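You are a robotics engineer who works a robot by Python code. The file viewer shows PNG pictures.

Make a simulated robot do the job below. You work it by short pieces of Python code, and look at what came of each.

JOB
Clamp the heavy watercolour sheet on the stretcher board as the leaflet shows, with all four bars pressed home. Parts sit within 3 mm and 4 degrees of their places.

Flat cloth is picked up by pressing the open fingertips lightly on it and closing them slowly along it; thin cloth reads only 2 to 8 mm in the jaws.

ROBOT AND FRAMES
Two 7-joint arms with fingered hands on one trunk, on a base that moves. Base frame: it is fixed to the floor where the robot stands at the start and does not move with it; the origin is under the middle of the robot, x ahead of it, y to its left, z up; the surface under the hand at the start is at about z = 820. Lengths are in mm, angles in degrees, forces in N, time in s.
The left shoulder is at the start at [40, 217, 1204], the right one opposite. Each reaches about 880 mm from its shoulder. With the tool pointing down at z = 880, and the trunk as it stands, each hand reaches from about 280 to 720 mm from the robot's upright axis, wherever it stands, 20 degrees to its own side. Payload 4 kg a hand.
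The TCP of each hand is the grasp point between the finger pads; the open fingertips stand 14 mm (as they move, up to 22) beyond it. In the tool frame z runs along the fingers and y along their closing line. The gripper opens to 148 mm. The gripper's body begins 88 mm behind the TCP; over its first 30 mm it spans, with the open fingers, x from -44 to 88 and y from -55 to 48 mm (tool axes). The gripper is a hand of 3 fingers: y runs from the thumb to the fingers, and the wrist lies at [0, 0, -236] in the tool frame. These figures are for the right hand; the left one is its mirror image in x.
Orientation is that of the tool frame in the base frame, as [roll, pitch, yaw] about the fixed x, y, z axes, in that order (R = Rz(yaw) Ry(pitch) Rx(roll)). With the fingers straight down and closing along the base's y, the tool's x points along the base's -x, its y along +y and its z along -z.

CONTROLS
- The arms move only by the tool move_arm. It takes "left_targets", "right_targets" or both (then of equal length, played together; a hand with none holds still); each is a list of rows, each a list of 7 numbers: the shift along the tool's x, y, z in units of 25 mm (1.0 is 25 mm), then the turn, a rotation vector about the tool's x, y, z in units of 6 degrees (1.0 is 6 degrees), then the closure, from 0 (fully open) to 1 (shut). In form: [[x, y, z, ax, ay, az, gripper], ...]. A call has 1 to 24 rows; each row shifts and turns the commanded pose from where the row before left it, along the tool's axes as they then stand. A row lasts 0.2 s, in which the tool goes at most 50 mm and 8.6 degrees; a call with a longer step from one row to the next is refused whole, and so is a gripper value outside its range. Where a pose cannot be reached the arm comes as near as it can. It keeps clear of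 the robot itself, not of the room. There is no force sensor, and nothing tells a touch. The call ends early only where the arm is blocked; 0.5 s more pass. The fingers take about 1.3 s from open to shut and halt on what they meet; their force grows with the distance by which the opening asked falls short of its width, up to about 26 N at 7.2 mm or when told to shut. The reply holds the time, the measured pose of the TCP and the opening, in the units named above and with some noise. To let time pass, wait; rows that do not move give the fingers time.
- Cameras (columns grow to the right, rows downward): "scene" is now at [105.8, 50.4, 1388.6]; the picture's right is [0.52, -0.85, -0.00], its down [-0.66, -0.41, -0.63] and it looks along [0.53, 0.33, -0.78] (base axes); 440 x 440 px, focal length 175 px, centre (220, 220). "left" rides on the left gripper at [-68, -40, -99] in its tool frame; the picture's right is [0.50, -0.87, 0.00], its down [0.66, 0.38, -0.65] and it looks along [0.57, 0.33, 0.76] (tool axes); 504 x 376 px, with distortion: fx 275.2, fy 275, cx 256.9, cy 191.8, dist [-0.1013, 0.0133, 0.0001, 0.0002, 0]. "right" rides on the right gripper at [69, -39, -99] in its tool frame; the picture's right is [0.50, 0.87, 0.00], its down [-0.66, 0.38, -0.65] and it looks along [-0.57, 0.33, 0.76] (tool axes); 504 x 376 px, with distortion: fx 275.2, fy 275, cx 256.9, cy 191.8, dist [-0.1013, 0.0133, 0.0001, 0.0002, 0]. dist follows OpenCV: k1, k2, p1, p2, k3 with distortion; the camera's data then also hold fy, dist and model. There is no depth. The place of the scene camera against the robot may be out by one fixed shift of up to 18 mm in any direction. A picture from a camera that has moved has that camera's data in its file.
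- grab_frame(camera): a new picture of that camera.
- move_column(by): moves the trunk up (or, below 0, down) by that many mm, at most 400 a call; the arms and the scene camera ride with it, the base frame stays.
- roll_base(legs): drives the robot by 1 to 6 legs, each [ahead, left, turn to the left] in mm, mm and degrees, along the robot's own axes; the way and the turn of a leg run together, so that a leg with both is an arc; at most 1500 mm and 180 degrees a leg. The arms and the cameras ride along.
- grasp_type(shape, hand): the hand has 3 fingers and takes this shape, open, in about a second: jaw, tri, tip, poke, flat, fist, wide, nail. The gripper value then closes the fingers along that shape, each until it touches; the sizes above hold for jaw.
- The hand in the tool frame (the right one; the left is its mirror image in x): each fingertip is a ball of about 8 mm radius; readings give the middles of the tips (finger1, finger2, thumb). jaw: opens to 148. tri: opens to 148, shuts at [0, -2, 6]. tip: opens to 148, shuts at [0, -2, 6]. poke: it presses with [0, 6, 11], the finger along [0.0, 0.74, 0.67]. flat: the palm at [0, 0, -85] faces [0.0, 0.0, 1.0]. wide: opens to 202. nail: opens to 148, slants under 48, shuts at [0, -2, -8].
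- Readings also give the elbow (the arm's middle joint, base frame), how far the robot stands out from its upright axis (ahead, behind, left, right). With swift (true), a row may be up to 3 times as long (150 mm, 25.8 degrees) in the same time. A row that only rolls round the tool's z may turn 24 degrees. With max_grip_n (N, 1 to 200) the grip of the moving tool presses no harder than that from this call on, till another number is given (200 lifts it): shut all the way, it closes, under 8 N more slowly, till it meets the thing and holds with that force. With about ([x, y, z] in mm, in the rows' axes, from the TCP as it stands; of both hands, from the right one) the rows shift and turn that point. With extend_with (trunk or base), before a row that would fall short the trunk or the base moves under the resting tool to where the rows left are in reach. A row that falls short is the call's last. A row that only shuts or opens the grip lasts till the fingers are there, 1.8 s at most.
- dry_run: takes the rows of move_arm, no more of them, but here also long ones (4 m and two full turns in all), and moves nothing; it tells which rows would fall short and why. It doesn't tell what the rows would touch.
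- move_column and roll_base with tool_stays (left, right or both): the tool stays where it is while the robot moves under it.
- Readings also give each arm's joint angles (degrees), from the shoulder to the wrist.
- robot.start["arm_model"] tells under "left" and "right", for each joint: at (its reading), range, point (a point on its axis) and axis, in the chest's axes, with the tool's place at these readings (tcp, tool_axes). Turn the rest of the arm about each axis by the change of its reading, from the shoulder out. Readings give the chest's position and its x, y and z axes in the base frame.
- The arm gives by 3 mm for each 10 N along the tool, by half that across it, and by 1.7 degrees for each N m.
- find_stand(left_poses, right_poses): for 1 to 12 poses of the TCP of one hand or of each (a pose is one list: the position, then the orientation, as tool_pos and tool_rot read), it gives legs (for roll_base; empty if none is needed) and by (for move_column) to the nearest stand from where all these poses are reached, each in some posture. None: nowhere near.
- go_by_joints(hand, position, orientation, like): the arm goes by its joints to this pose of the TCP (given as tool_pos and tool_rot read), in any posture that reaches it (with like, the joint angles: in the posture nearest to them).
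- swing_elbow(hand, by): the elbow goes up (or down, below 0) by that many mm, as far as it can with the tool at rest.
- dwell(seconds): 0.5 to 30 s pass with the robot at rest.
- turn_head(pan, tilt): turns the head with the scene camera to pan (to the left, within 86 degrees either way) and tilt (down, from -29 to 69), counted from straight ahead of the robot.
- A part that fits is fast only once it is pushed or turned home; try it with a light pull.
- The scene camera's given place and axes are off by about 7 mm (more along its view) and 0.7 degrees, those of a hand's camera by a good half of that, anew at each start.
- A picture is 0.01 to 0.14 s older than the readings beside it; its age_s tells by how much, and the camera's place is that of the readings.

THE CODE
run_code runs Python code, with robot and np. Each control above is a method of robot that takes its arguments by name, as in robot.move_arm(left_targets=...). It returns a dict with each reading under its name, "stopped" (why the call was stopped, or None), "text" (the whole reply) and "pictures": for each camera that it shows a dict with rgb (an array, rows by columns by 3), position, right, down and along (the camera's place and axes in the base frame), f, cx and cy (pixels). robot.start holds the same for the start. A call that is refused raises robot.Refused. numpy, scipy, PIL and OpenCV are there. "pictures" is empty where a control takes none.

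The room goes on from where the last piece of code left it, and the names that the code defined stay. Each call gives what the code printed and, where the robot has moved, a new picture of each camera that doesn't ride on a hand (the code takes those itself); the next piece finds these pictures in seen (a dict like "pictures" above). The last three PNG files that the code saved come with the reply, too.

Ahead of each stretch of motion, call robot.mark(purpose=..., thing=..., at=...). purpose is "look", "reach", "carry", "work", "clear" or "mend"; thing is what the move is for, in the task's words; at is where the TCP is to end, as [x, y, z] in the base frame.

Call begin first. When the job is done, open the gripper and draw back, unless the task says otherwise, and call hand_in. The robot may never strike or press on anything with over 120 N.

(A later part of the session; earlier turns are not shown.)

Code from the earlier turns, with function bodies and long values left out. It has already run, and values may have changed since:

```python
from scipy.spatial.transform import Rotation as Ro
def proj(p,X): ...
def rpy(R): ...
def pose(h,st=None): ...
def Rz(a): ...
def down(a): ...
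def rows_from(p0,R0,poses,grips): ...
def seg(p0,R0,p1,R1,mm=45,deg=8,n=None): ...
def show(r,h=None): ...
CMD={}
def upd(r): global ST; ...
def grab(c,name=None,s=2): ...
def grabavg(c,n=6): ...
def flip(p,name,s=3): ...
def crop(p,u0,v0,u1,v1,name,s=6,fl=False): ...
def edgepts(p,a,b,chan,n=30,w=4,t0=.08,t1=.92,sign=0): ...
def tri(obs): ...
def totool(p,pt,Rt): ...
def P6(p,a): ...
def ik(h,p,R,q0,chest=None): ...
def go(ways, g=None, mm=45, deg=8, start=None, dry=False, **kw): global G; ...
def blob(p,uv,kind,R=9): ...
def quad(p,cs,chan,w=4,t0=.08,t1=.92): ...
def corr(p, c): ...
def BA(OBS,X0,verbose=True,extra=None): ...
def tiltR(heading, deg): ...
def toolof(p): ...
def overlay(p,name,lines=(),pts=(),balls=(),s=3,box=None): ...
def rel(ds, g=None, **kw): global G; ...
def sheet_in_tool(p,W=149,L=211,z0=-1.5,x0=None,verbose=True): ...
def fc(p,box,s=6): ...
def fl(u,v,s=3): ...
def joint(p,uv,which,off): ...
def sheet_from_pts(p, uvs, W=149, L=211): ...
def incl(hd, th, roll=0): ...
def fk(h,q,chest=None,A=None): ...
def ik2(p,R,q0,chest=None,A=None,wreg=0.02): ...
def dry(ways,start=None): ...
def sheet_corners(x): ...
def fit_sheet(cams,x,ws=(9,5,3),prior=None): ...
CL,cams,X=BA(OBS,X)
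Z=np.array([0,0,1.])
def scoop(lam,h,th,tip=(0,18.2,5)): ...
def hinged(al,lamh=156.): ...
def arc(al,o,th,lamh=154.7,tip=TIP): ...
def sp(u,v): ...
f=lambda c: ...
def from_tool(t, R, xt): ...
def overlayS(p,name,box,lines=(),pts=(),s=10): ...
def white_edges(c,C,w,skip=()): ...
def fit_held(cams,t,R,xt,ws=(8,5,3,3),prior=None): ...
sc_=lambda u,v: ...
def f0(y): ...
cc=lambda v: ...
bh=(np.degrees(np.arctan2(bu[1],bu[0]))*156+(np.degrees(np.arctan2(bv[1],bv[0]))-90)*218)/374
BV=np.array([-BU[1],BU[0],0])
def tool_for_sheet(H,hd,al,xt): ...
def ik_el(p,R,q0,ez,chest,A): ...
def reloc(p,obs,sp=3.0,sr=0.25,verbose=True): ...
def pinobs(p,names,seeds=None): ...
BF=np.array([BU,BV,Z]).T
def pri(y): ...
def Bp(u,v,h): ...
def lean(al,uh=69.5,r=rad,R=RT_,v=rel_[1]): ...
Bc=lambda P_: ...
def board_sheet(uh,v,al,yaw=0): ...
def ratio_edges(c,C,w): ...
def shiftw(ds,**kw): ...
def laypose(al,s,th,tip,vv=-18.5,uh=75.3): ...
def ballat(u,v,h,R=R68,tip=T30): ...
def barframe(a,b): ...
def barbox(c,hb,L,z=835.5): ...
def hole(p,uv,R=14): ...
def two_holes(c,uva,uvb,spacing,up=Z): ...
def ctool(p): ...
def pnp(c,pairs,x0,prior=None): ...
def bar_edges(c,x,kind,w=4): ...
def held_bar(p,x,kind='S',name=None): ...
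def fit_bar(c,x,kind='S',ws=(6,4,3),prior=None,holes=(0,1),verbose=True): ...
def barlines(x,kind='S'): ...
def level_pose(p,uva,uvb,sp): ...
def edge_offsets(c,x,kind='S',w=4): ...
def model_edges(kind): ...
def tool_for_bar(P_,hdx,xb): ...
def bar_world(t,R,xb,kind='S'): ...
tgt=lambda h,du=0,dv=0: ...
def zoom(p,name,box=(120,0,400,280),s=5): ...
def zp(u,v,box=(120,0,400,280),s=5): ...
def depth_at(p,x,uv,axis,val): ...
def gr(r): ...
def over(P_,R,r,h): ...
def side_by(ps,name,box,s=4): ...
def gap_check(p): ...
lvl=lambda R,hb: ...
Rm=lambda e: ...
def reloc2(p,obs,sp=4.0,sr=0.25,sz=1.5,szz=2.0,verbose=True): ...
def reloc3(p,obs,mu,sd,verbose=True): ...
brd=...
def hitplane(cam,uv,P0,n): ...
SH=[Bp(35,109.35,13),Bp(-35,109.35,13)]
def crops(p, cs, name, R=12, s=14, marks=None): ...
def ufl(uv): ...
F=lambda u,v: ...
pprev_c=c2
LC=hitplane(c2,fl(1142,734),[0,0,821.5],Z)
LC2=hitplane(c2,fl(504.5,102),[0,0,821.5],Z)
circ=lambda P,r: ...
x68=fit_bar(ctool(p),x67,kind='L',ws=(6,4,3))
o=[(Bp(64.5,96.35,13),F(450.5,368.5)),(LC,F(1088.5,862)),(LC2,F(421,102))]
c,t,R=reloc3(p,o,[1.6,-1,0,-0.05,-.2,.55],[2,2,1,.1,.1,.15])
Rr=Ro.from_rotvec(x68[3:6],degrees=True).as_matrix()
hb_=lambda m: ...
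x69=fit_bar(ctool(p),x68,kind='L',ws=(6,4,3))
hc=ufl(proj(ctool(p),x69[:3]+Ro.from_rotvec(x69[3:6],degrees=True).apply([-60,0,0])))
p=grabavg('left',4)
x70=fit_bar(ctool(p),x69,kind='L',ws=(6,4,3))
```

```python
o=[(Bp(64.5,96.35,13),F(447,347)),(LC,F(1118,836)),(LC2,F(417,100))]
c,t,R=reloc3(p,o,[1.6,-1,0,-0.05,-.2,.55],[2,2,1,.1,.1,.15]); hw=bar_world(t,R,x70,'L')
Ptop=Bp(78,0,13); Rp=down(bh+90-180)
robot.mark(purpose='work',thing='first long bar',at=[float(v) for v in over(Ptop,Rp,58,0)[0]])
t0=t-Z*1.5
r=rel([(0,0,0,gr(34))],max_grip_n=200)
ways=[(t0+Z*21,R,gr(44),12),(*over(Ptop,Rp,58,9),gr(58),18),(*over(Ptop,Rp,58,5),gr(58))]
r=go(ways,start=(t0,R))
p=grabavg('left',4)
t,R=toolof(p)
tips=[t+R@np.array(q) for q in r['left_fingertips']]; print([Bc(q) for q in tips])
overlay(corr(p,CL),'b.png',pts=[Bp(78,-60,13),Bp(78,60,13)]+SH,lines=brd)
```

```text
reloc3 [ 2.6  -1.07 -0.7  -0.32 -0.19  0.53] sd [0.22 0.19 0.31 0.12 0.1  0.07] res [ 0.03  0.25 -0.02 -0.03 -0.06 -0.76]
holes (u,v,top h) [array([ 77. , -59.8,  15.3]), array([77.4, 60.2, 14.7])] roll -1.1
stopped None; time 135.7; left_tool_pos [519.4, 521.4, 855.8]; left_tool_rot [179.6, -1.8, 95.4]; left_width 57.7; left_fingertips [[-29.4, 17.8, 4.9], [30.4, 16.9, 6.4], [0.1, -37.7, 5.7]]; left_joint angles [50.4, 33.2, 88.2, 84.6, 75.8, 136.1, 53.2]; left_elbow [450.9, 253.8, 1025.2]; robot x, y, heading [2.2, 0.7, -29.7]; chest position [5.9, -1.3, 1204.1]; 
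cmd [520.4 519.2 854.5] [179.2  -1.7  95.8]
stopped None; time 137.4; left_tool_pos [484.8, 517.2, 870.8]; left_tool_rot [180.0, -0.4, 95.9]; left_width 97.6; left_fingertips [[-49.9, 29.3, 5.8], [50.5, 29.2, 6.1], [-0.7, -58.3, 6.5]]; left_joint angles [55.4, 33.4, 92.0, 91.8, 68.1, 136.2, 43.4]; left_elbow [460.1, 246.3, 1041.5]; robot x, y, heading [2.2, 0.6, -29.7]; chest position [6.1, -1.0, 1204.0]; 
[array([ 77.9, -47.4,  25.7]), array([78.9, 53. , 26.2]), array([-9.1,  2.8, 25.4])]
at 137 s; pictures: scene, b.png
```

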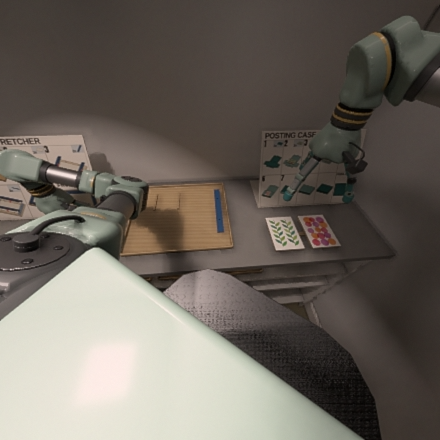

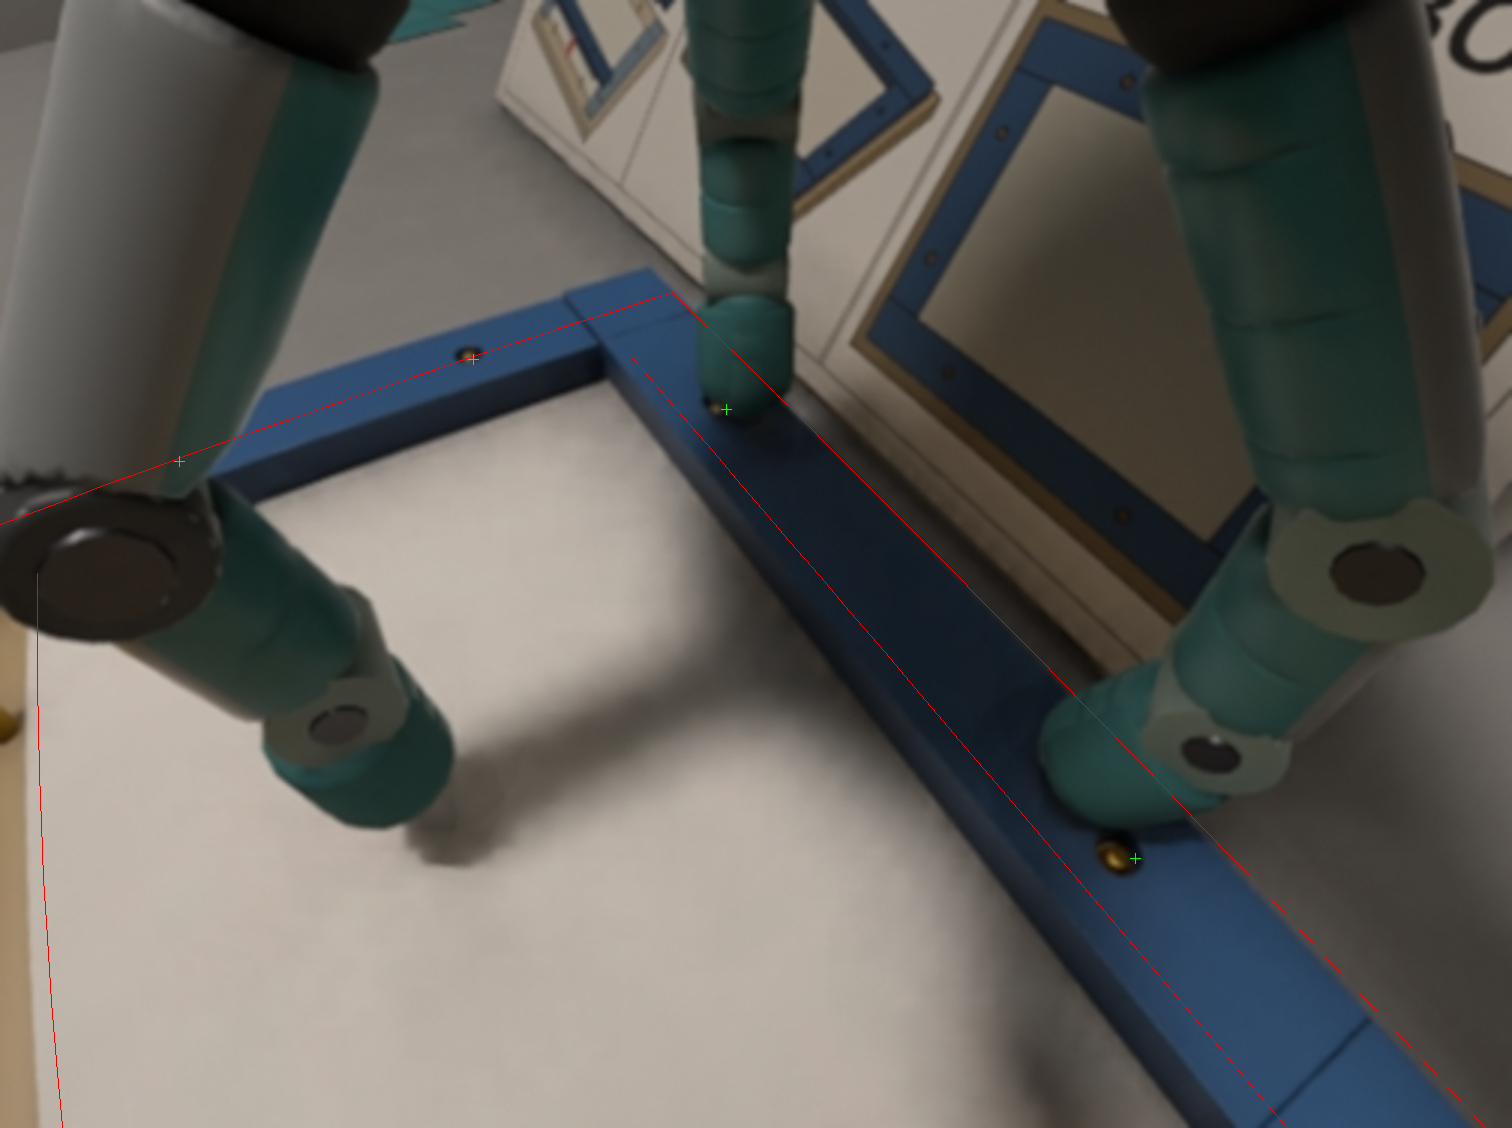

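```python
ppre=p
r=shiftw([BF@np.array([-2,-1,-5]),(0,0,-5),(0,0,-5),(0,0,-4),(0,0,0)])
p=grabavg('left',4)
flip(p,'a.png')
crops(ppre,[(1118,853),(585,320),(600,345),(468,355)],'c.png',R=14)
t,R=toolof(p)
tips=[t+R@np.array(q) for q in r['left_fingertips']]; print([Bc(q) for q in tips])
```

```text
stopped None; time 138.9; left_tool_pos [483.9, 517.9, 865.9]; left_tool_rot [177.8, -0.3, 96.3]; left_width 99.5; left_fingertips [[-50.8, 29.5, 5.2], [50.0, 30.5, 6.9], [-0.7, -58.3, 6.5]]; left_joint angles [53.9, 33.3, 93.3, 92.4, 71.3, 136.3, 43.6]; left_elbow [456.3, 249.4, 1034.8]; robot x, y, heading [2.2, 0.7, -29.7]; chest position [1.7, -4.0, 1203.9]; 
cmd [483.4 513.1 851.5] [180.    0.   96.6]
[array([ 76.4, -48.8,  24.3]), array([78.3, 52. , 23.3]), array([-10.9,   2.1,  20.1])]
at 139 s; pictures: scene, a.png, c.png
```

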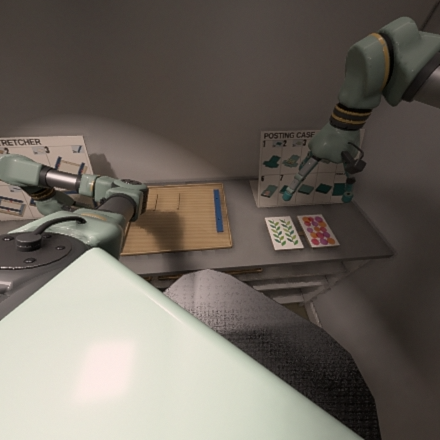

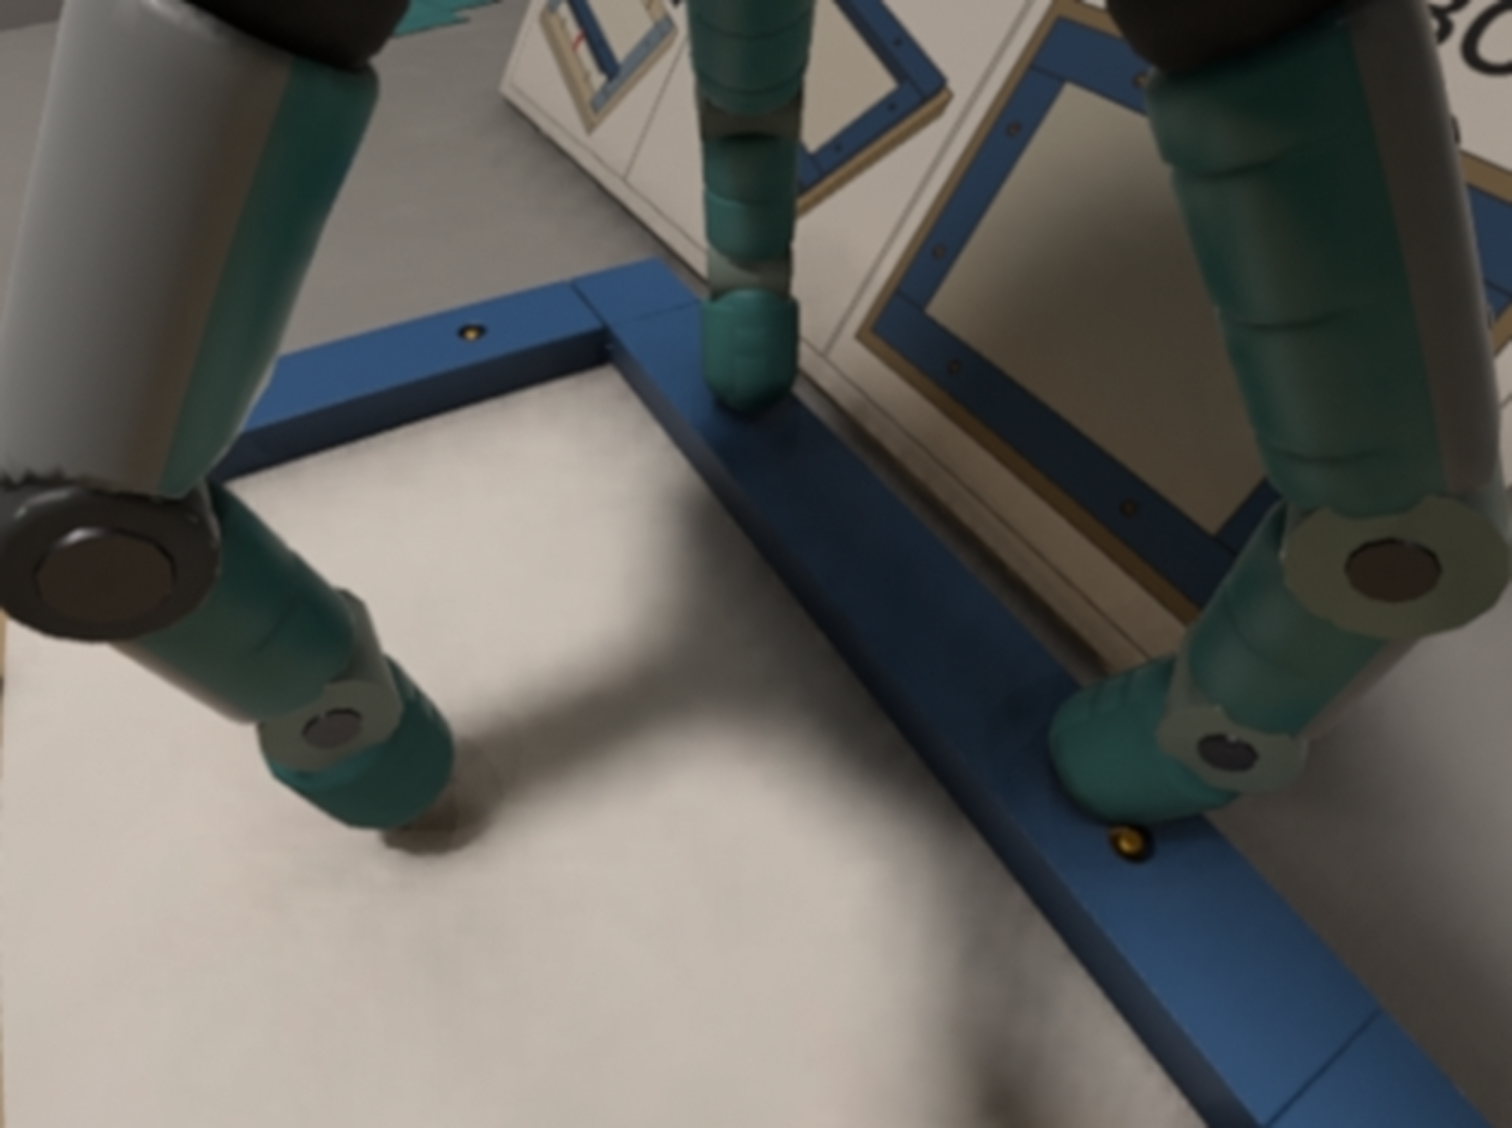

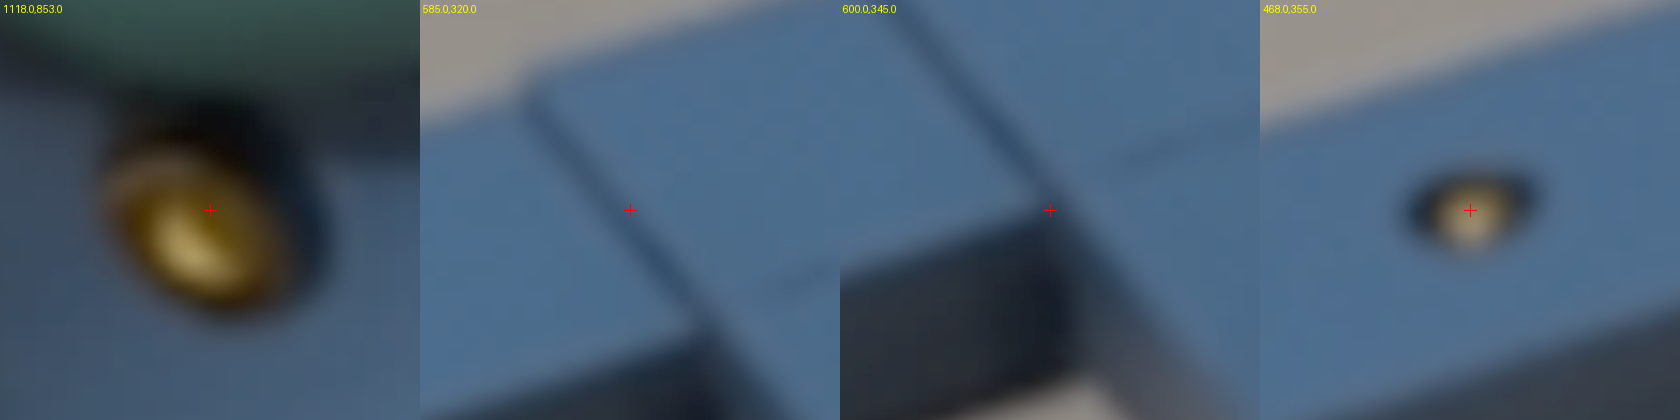

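```python
crops(p,[(1130,843),(590,302),(608,330),(471,333)],'c.png',R=14)
cL2=(X['L2n']+X['L2f'])/2; dd=X['L2f']-X['L2n']; hb2=np.degrees(np.arctan2(dd[1],dd[0])); print(cL2,hb2)
Rg=down(hb2-180); Pg=cL2-Rg@np.array([0,-8,2.5]); print(Pg)
pc,Rc=CMD['left']
ways=[(pc+np.array([-3,-4,38]),Rc,gr(58),20),(np.array([490,370,915.]),down(-83-22),gr(48)),(np.array([560,130,910.]),down(-83-75),gr(36)),(Pg+np.array([-8,25,40]),Rg,gr(34)),(Pg+Z*28,Rg,gr(34),25)]
go(ways,start=(pc,Rc),dry=True)
```

```text
[609.89119434  -5.05858063 835.52350832] 5.884540574417469
[610.7113875  -13.01642476 838.02350832]
18 every row is in reach
left fingertips at the last pose, as now bent (base frame): [[558.0, -45.0, 859.0], [657.0, -36.0, 858.0], [599.0, 47.0, 858.0]]
at 139 s; pictures: scene, c.png
```

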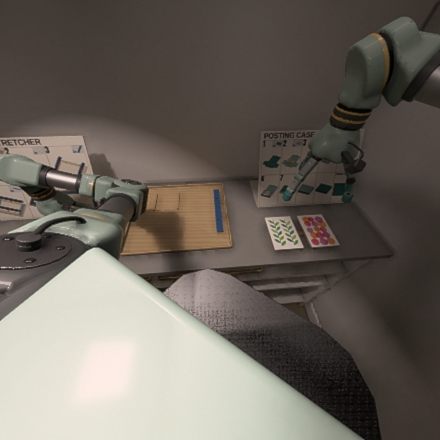

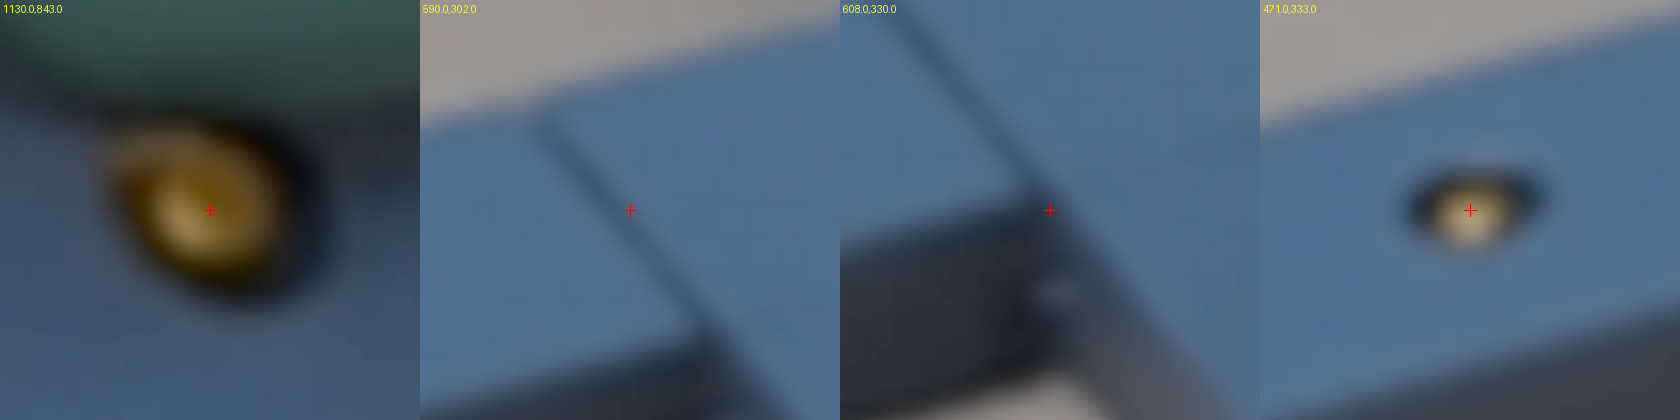

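```python
robot.mark(purpose='reach',thing='second long bar',at=[float(v) for v in Pg])
r=go(ways,start=(pc,Rc))
p=grabavg('left',4)
t,R=toolof(p); print(t.round(1))
xg=np.r_[R.T@(cL2-t),Ro.from_matrix(R.T@Rg).as_rotvec(degrees=True)]; print(xg.round(1))
x71=fit_bar(ctool(p),xg,kind='L',ws=(10,6,4,3),prior=lvl(R,hb2-180))
overlay(ctool(p),'b.png',lines=barlines(x71,'L'))
```

```text
stopped None; time 144.7; left_tool_pos [603.7, -9.2, 864.6]; left_tool_rot [-179.8, 0.0, 5.4]; left_width 51.1; left_fingertips [[-28.5, 17.0, 6.9], [29.8, 16.9, 6.1], [0.0, -34.4, 6.3]]; left_joint angles [51.4, -18.8, 43.9, 90.2, 65.5, 153.9, 13.5]; left_elbow [344.5, -61.7, 1003.6]; robot x, y, heading [2.2, 0.7, -29.7]; chest position [5.6, -2.1, 1205.1]; 
[603.2 -11.1 864.6]
[ 7.3 -5.3 29.1 -0.1  0.2 -0.5]
bar [ 6.52 -5.33 28.12 -0.09  0.09 -0.7 ] n [70, 62, 7] hole res [[-0.19, 0.26], [-0.46, -0.28]] edge res 0.05
at 145 s; pictures: scene, b.png
```

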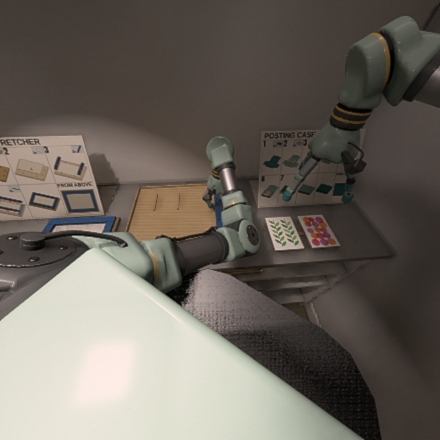

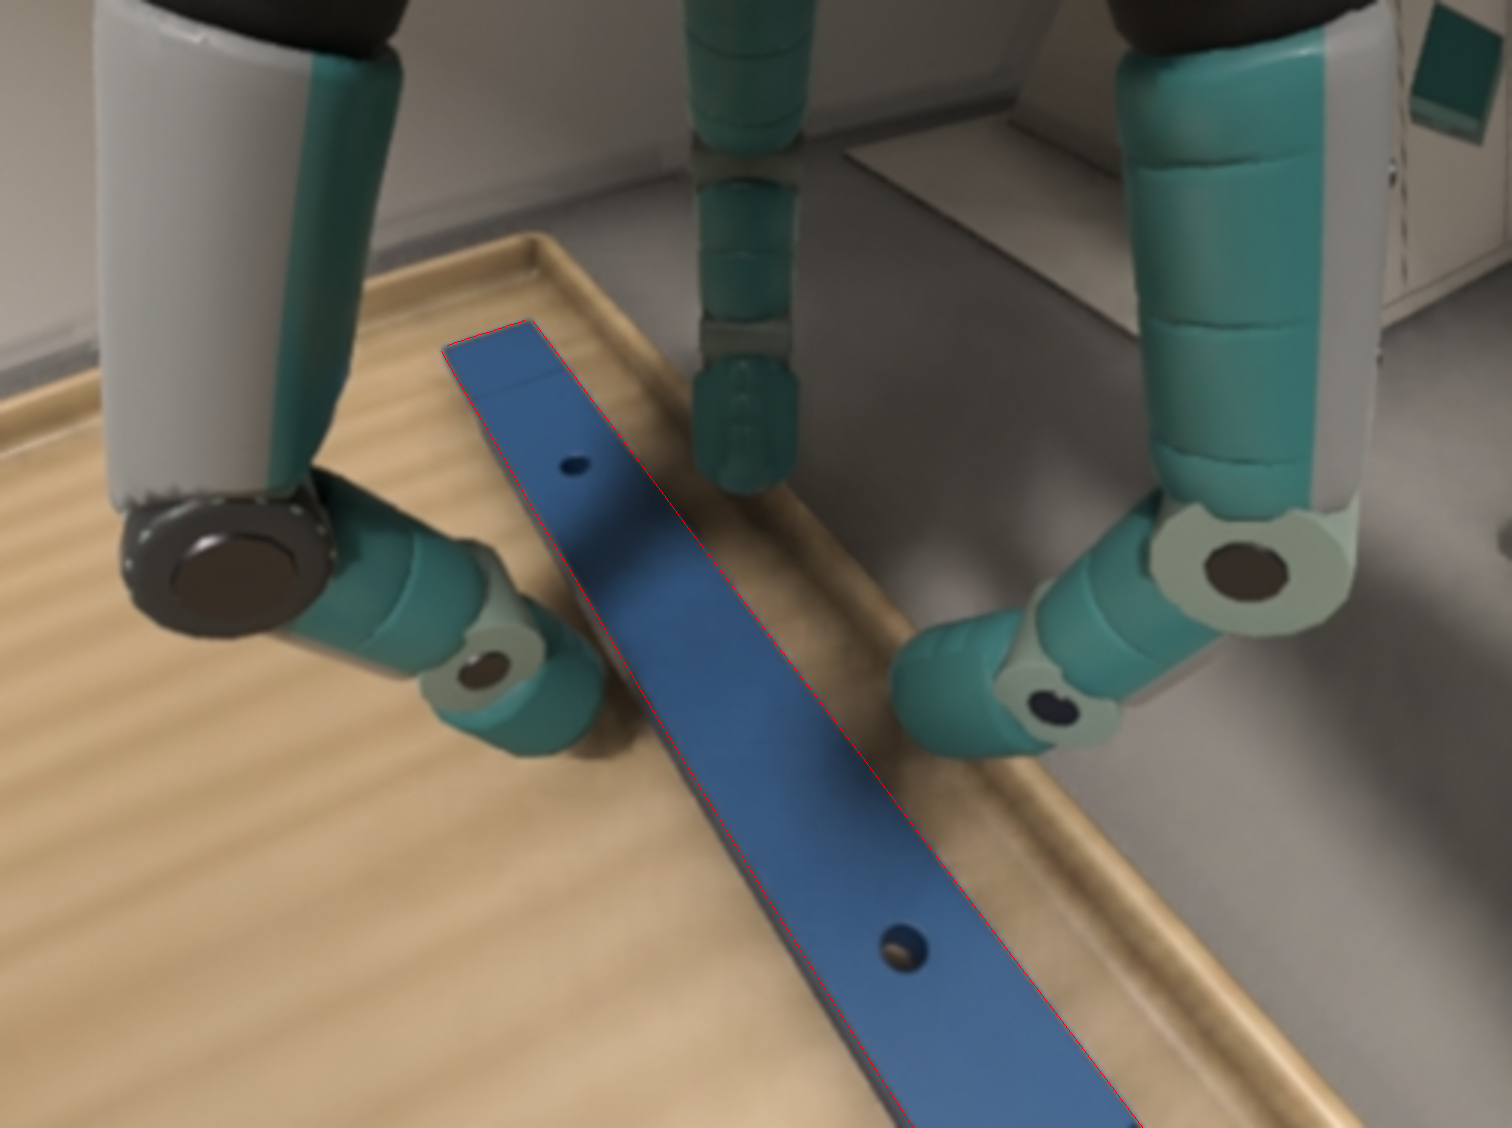

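```python
ct=ctool(p)
for uv in [(1020,788),(1310,1120),(620,335)]:
    print(hitplane(ct,fl(*uv),[0,0,28.1],Z).round(1))
for uv in [(1020,850),(1240,1110)]:
    print(hitplane(ct,fl(*uv),[0,0,40],Z).round(1))
crops(p,[(1100,880),(640,360)],'c.png',R=26)
```

```text
[-42.8  27.7  28.1]
[-102.6   29.3   28.1]
[108.8  24.3  28.1]
[-49.1  26.3  40. ]
[-98.3  27.8  40. ]
at 145 s; pictures: c.png
```

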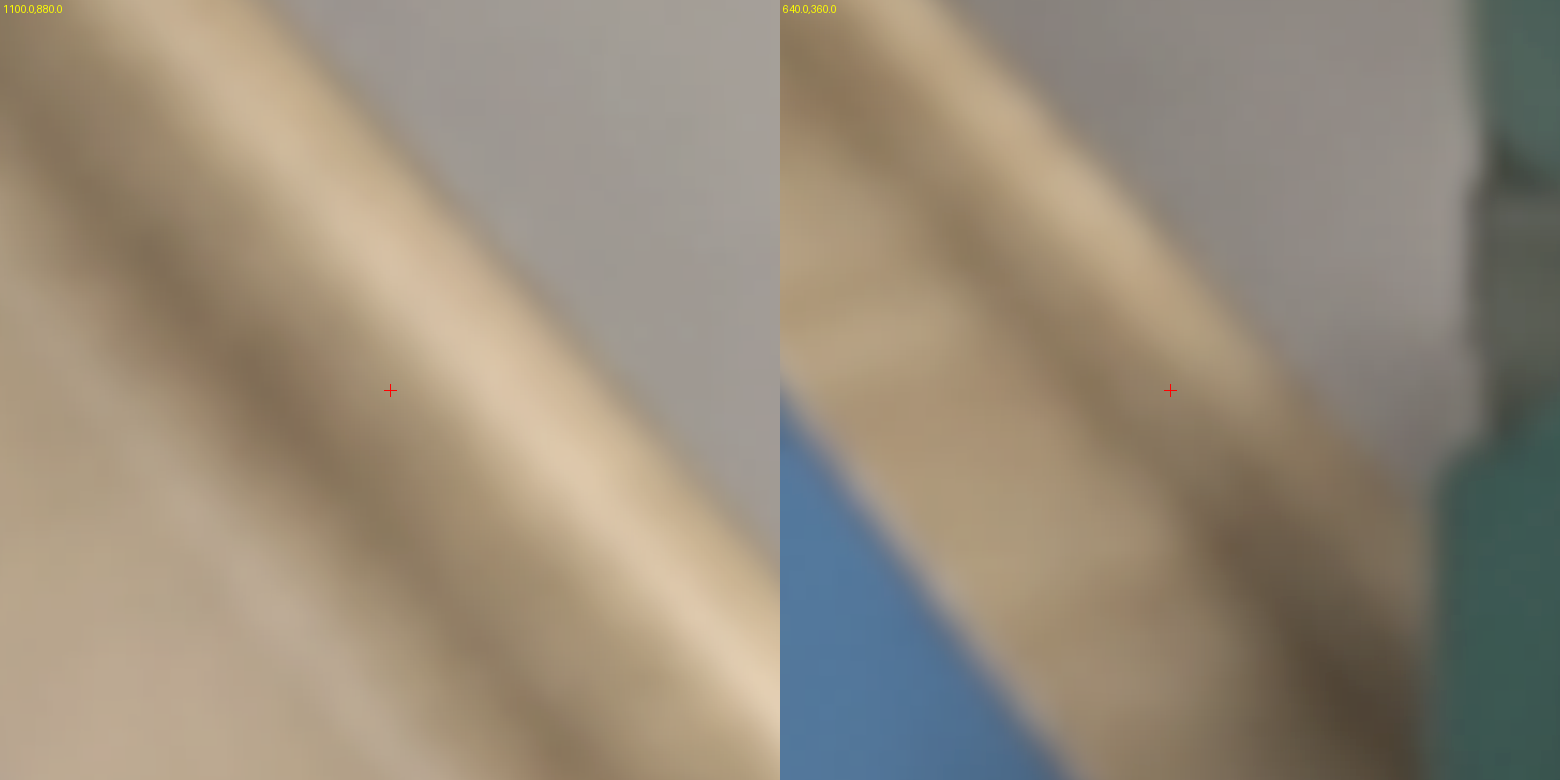

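```python
r=rel([(6.5,-0.3,11,0,0,-0.7),(0,0,6.5),(0,0,2.6),(0,-3.5,0.8),(0,-3.5,1.2),(0,1.5,2),(0,0.5,1.5)])
p=grabavg('left',4); t,R=toolof(p)
x72=fit_bar(ctool(p),[0,-6,2.6,0,0,0],kind='L',ws=(10,6,4,3),prior=lvl(R,hb2-180))
overlay(ctool(p),'b.png',lines=barlines(x72,'L'))
```

```text
stopped None; time 146.7; left_tool_pos [611.6, -4.0, 841.2]; left_tool_rot [-179.9, 0.0, 6.0]; left_width 51.0; left_fingertips [[-29.0, 15.8, 5.6], [29.5, 15.5, 5.6], [0.0, -34.4, 6.3]]; left_joint angles [48.9, -16.3, 42.2, 87.3, 73.4, 150.2, 20.3]; left_elbow [348.2, -45.7, 988.3]; robot x, y, heading [2.2, 0.7, -29.7]; chest position [6.0, -1.9, 1203.6]; 
cmd [616.6  -7.1 840.4] [180.    0.    6.6]
bar [-0.32 -4.1   3.96 -0.11  0.02 -0.1 ] n [57, 40, 7] hole res [[-0.14, 0.18], [-1.07, -0.08]] edge res 0.09
at 147 s; pictures: scene, b.png
```

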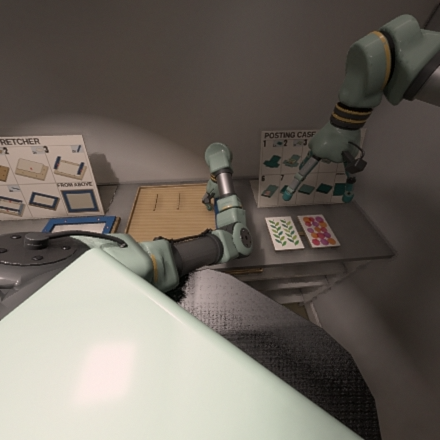

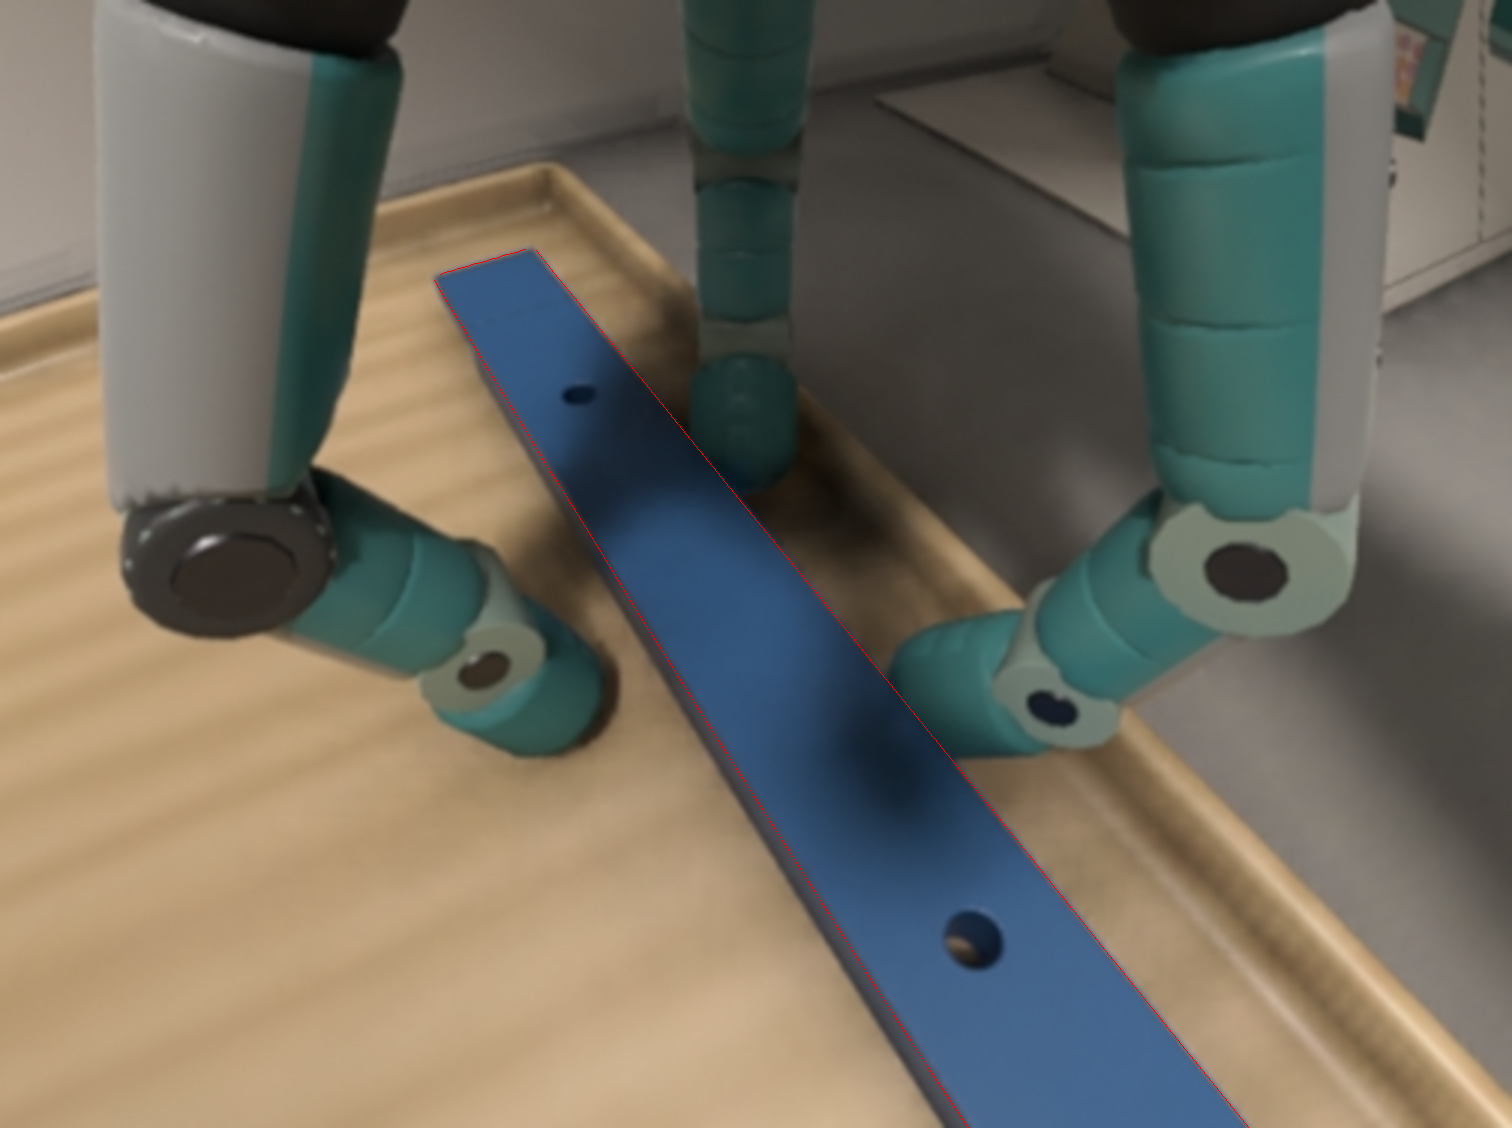

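```python
r=rel([(-0.3,0.5,1.7),(0,0,0,1.0),(0,0,0),(0,0,0),(0,0,0),(0,0,0)],max_grip_n=9)
p=grabavg('left',4); t,R=toolof(p)
x73=fit_bar(ctool(p),[0,-6,2.4,0,0,0],kind='L',ws=(8,6,4,3))
overlay(ctool(p),'b.png',lines=barlines(x73,'L'))
```

```text
stopped None; time 148.8; left_tool_pos [611.1, -3.7, 838.6]; left_tool_rot [-179.5, 0.0, 6.0]; left_width 34.4; left_fingertips [[-17.7, 12.6, 4.1], [16.8, 11.8, 3.9], [0.1, -23.3, 5.5]]; left_joint angles [48.7, -16.2, 41.8, 86.9, 73.6, 150.0, 20.8]; left_elbow [345.3, -43.0, 987.6]; robot x, y, heading [2.2, 0.7, -29.7]; chest position [5.5, -1.8, 1203.6]; 
cmd [616.3  -7.6 838.7] [180.    0.    6.6]
bar [ 0.43 -5.27  2.19 -0.15 -0.21 -0.5 ] n [52, 36, 7] hole res [[-0.16, 0.14], [-0.28, 0.07]] edge res 0.07
at 149 s; pictures: scene, b.png
```

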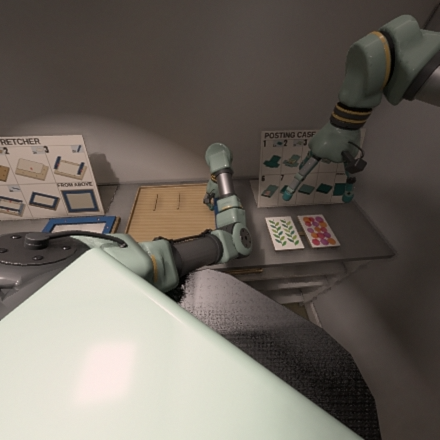

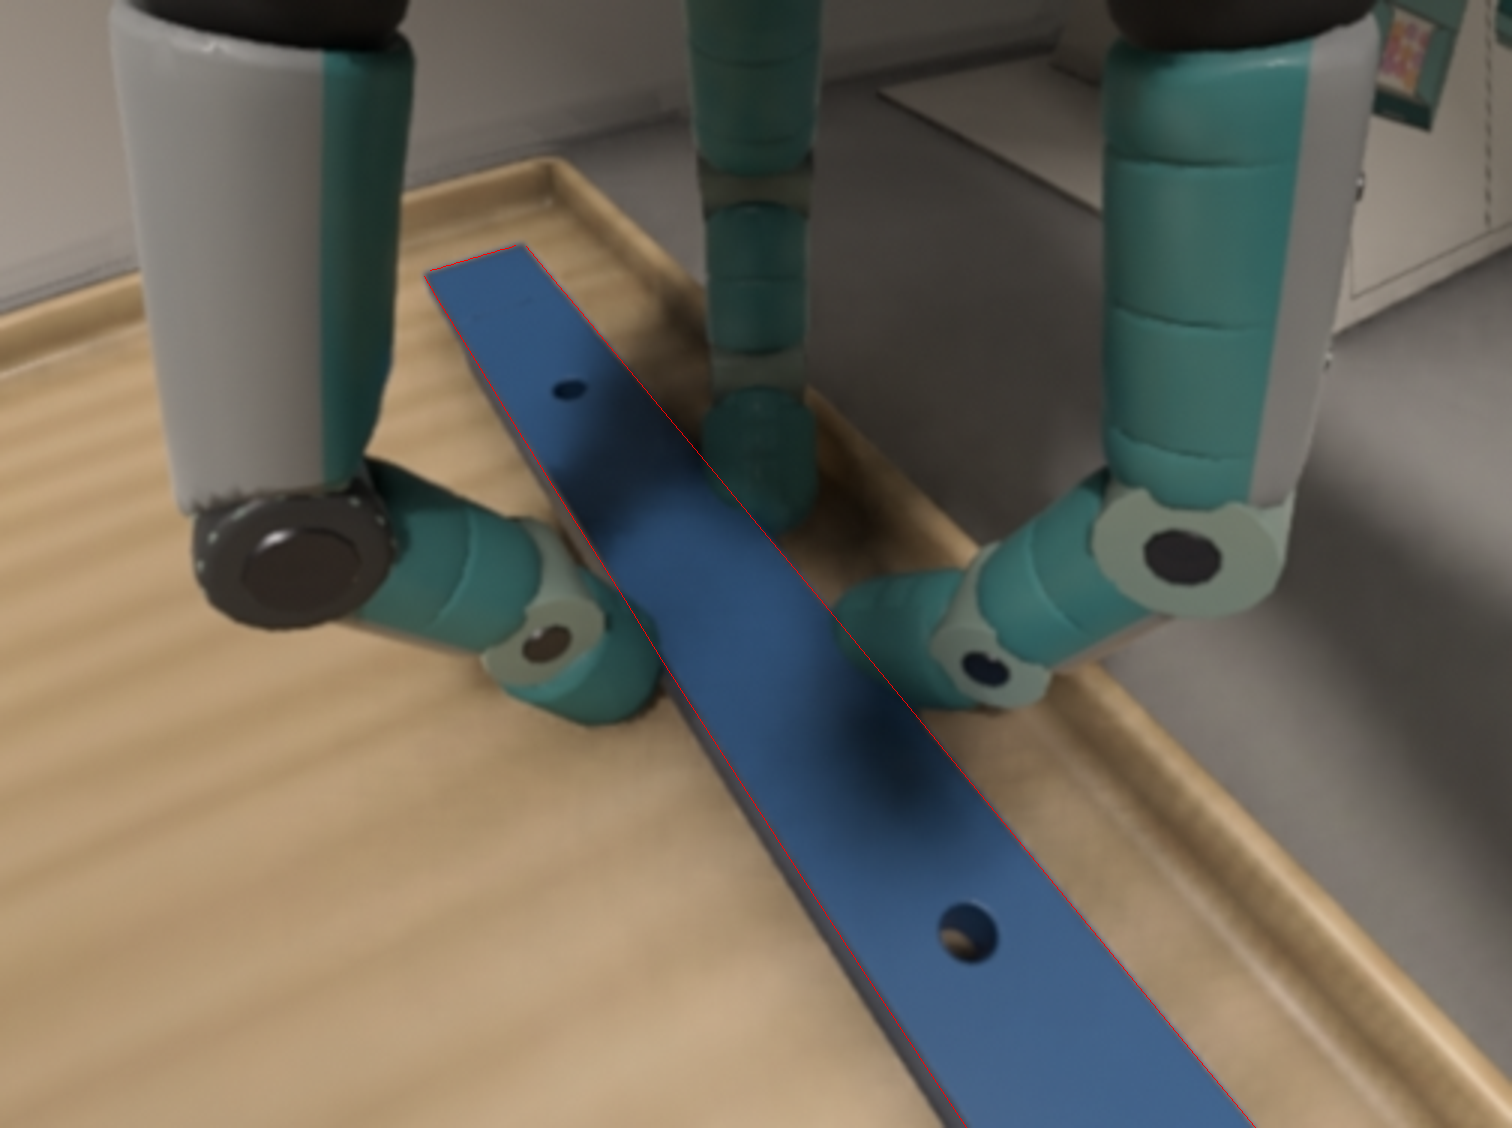

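```python
p2=grabavg('left',3)
d=np.abs(p2['rgb'].astype(float)-p['rgb'].astype(float)).mean(2); print((d>20).sum())
if (d>20).sum()<60:
    robot.mark(purpose='carry',thing='second long bar',at=[float(v) for v in tool_for_bar(Bp(-78,0,13),bh+90,x73)[0]])
    r=rel([(0,0,-1.5),(0,0,-3),(0,0,-5.5),(-2,-2,-10),(-5,-6,-16)])
    p=grabavg('left',4)
    x74=fit_bar(ctool(p),x73,kind='L',ws=(8,6,4,3))
    overlay(ctool(p),'b.png',lines=barlines(x74,'L'))
    xb=x74.copy()
    Ph,Rh=tool_for_bar(Bp(-78+18,-10,35),bh+90-0.6,xb); print(Ph.round(1),rpy(Rh).round(1))
    t,R=toolof(p)
    ways=[(np.array([560,80,900.]),down(-174+24)),(np.array([420,310,905.]),down(-174+85)),(Ph-BV*55+Z*14,Rh),(Ph,Rh,None,30)]
    go(ways,start=(t,R),dry=True)
    Pe,Re=tool_for_bar(Bp(-78,0,13),bh+90-0.6,xb)
    go(ways+[(Pe,Re),(*over(Bp(-78,0,13),Re,58,-14),None)],start=(t,R),dry=True)
```

```text
0
stopped None; time 150.7; left_tool_pos [603.1, 2.7, 873.1]; left_tool_rot [-179.8, 0.1, 5.9]; left_width 34.5; left_fingertips [[-17.9, 10.7, 3.2], [18.1, 10.5, 3.7], [0.1, -25.5, 5.9]]; left_joint angles [53.7, -19.8, 47.6, 92.2, 62.8, 152.3, 10.9]; left_elbow [348.1, -65.4, 1012.9]; robot x, y, heading [2.2, 0.6, -29.7]; chest position [6.4, -2.1, 1203.9]; 
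cmd [ 6.085e+02 -5.000e-01  8.747e+02] [180.    0.    6.6]
bar [ 0.49 -6.99  2.32 -2.01  0.11 -0.92] n [54, 36, 7] hole res [[0.02, -0.01], [0.09, -0.16]] edge res 0.1
[385.2 492.  875.6] [-1.78e+02  1.00e-01  9.51e+01]
17 every row is in reach
left fingertips at the last pose, as now bent (base frame): [[397.0, 476.0, 870.0], [394.0, 512.0, 870.0], [360.0, 491.0, 869.0]]
19 every row is in reach
left fingertips at the last pose, as now bent (base frame): [[343.0, 481.0, 847.0], [339.0, 517.0, 847.0], [305.0, 496.0, 846.0]]
at 151 s; pictures: scene, b.png
```

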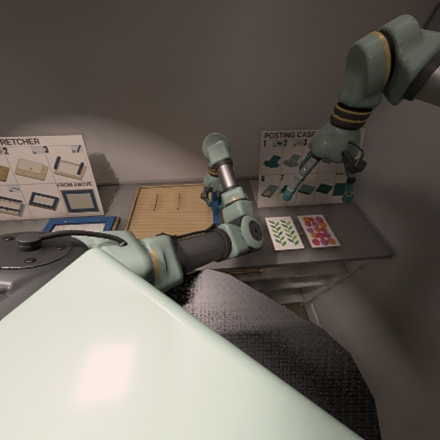

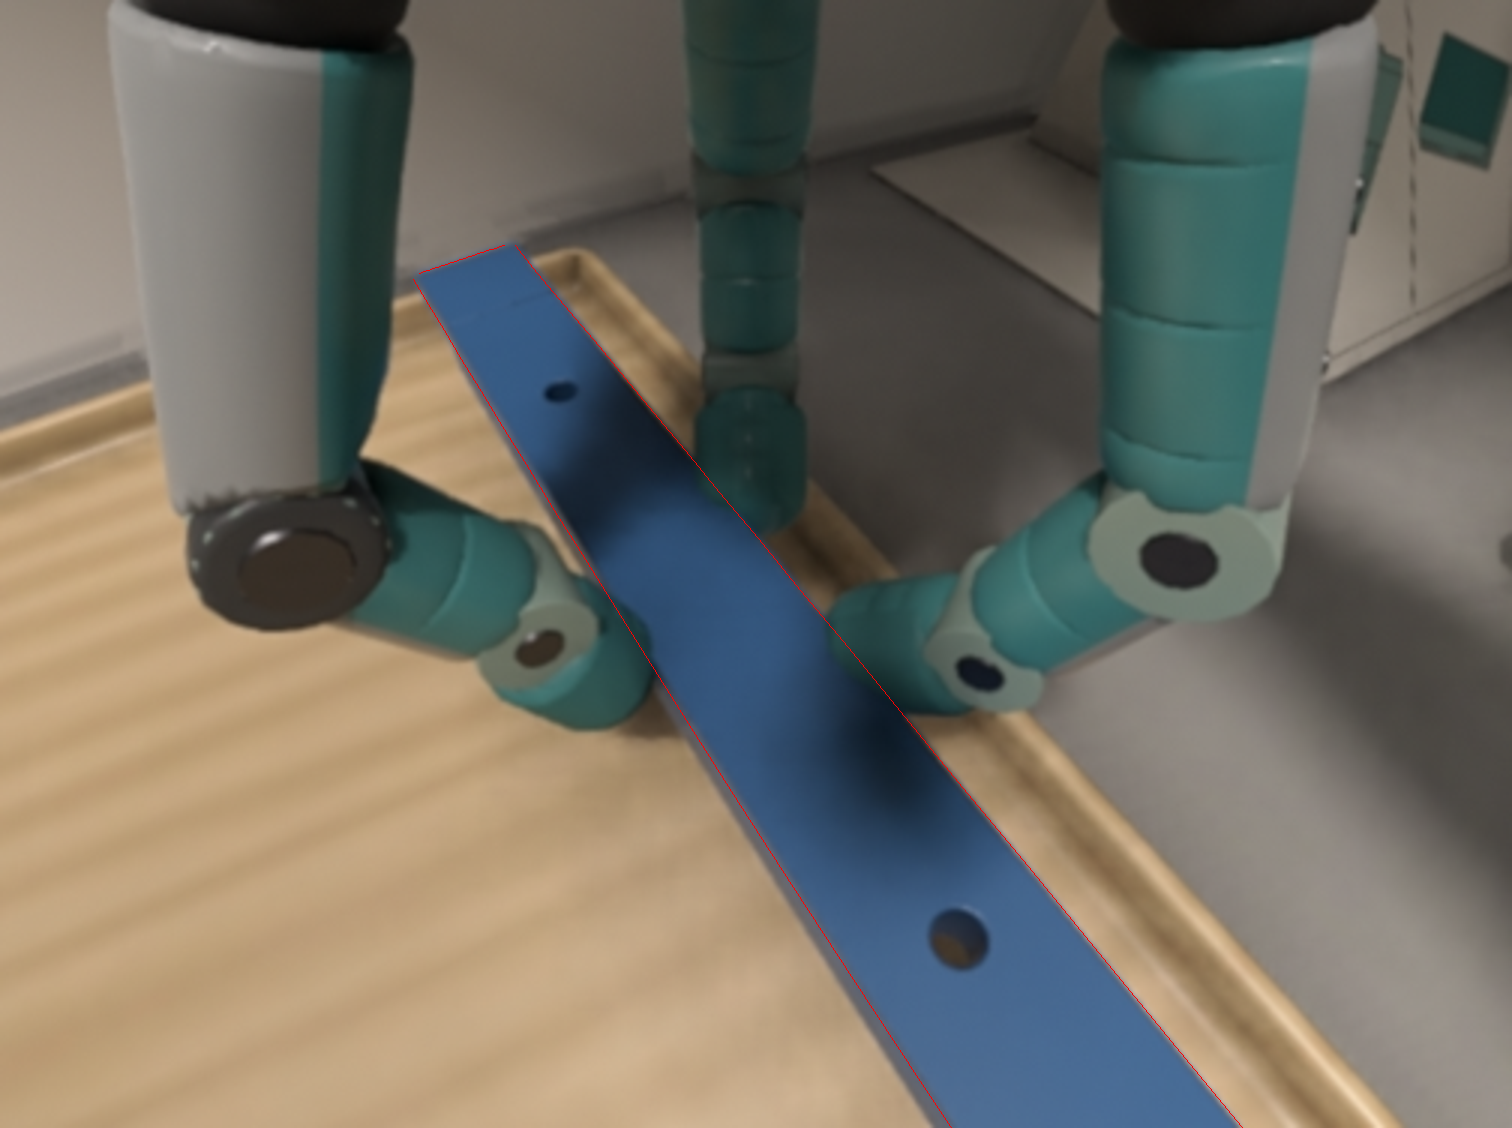

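```python
xb[3]=-1.0
Ph,Rh=tool_for_bar(Bp(-78+18,-16,35),bh+90-0.6,xb)
ways=[(np.array([560,80,900.]),down(-174+24)),(np.array([420,310,905.]),down(-174+85)),(Ph-BV*55+Z*14,Rh),(Ph,Rh,None,30)]
r=go(ways,start=(t,R))
p=grabavg('left',4)
x75=fit_bar(ctool(p),x74,kind='L',ws=(8,6,4,3))
overlay(corr(p,CL),'b.png',pts=[X[n] for n in ['pNl','pNr']]+SH+[Bp(78,60,13),Bp(78,-60,13)],lines=brd)
```

```text
stopped None; time 155.4; left_tool_pos [386.0, 485.7, 873.1]; left_tool_rot [-179.0, -0.2, 95.2]; left_width 33.8; left_fingertips [[-17.9, 10.7, 3.2], [18.1, 10.5, 3.7], [0.1, -25.5, 5.9]]; left_joint angles [55.0, 30.2, 99.1, 113.3, 59.3, 141.0, 18.5]; left_elbow [457.2, 228.0, 1029.0]; robot x, y, heading [2.2, 0.7, -29.7]; chest position [6.5, -0.6, 1205.8]; 
bar [ 0.98 -6.47  2.52  1.18 -0.57 -0.53] n [39, 42, 7] hole res [[-0.01, 0.04], [-0.02, -0.18]] edge res 0.04
at 155 s; pictures: scene, b.png
```

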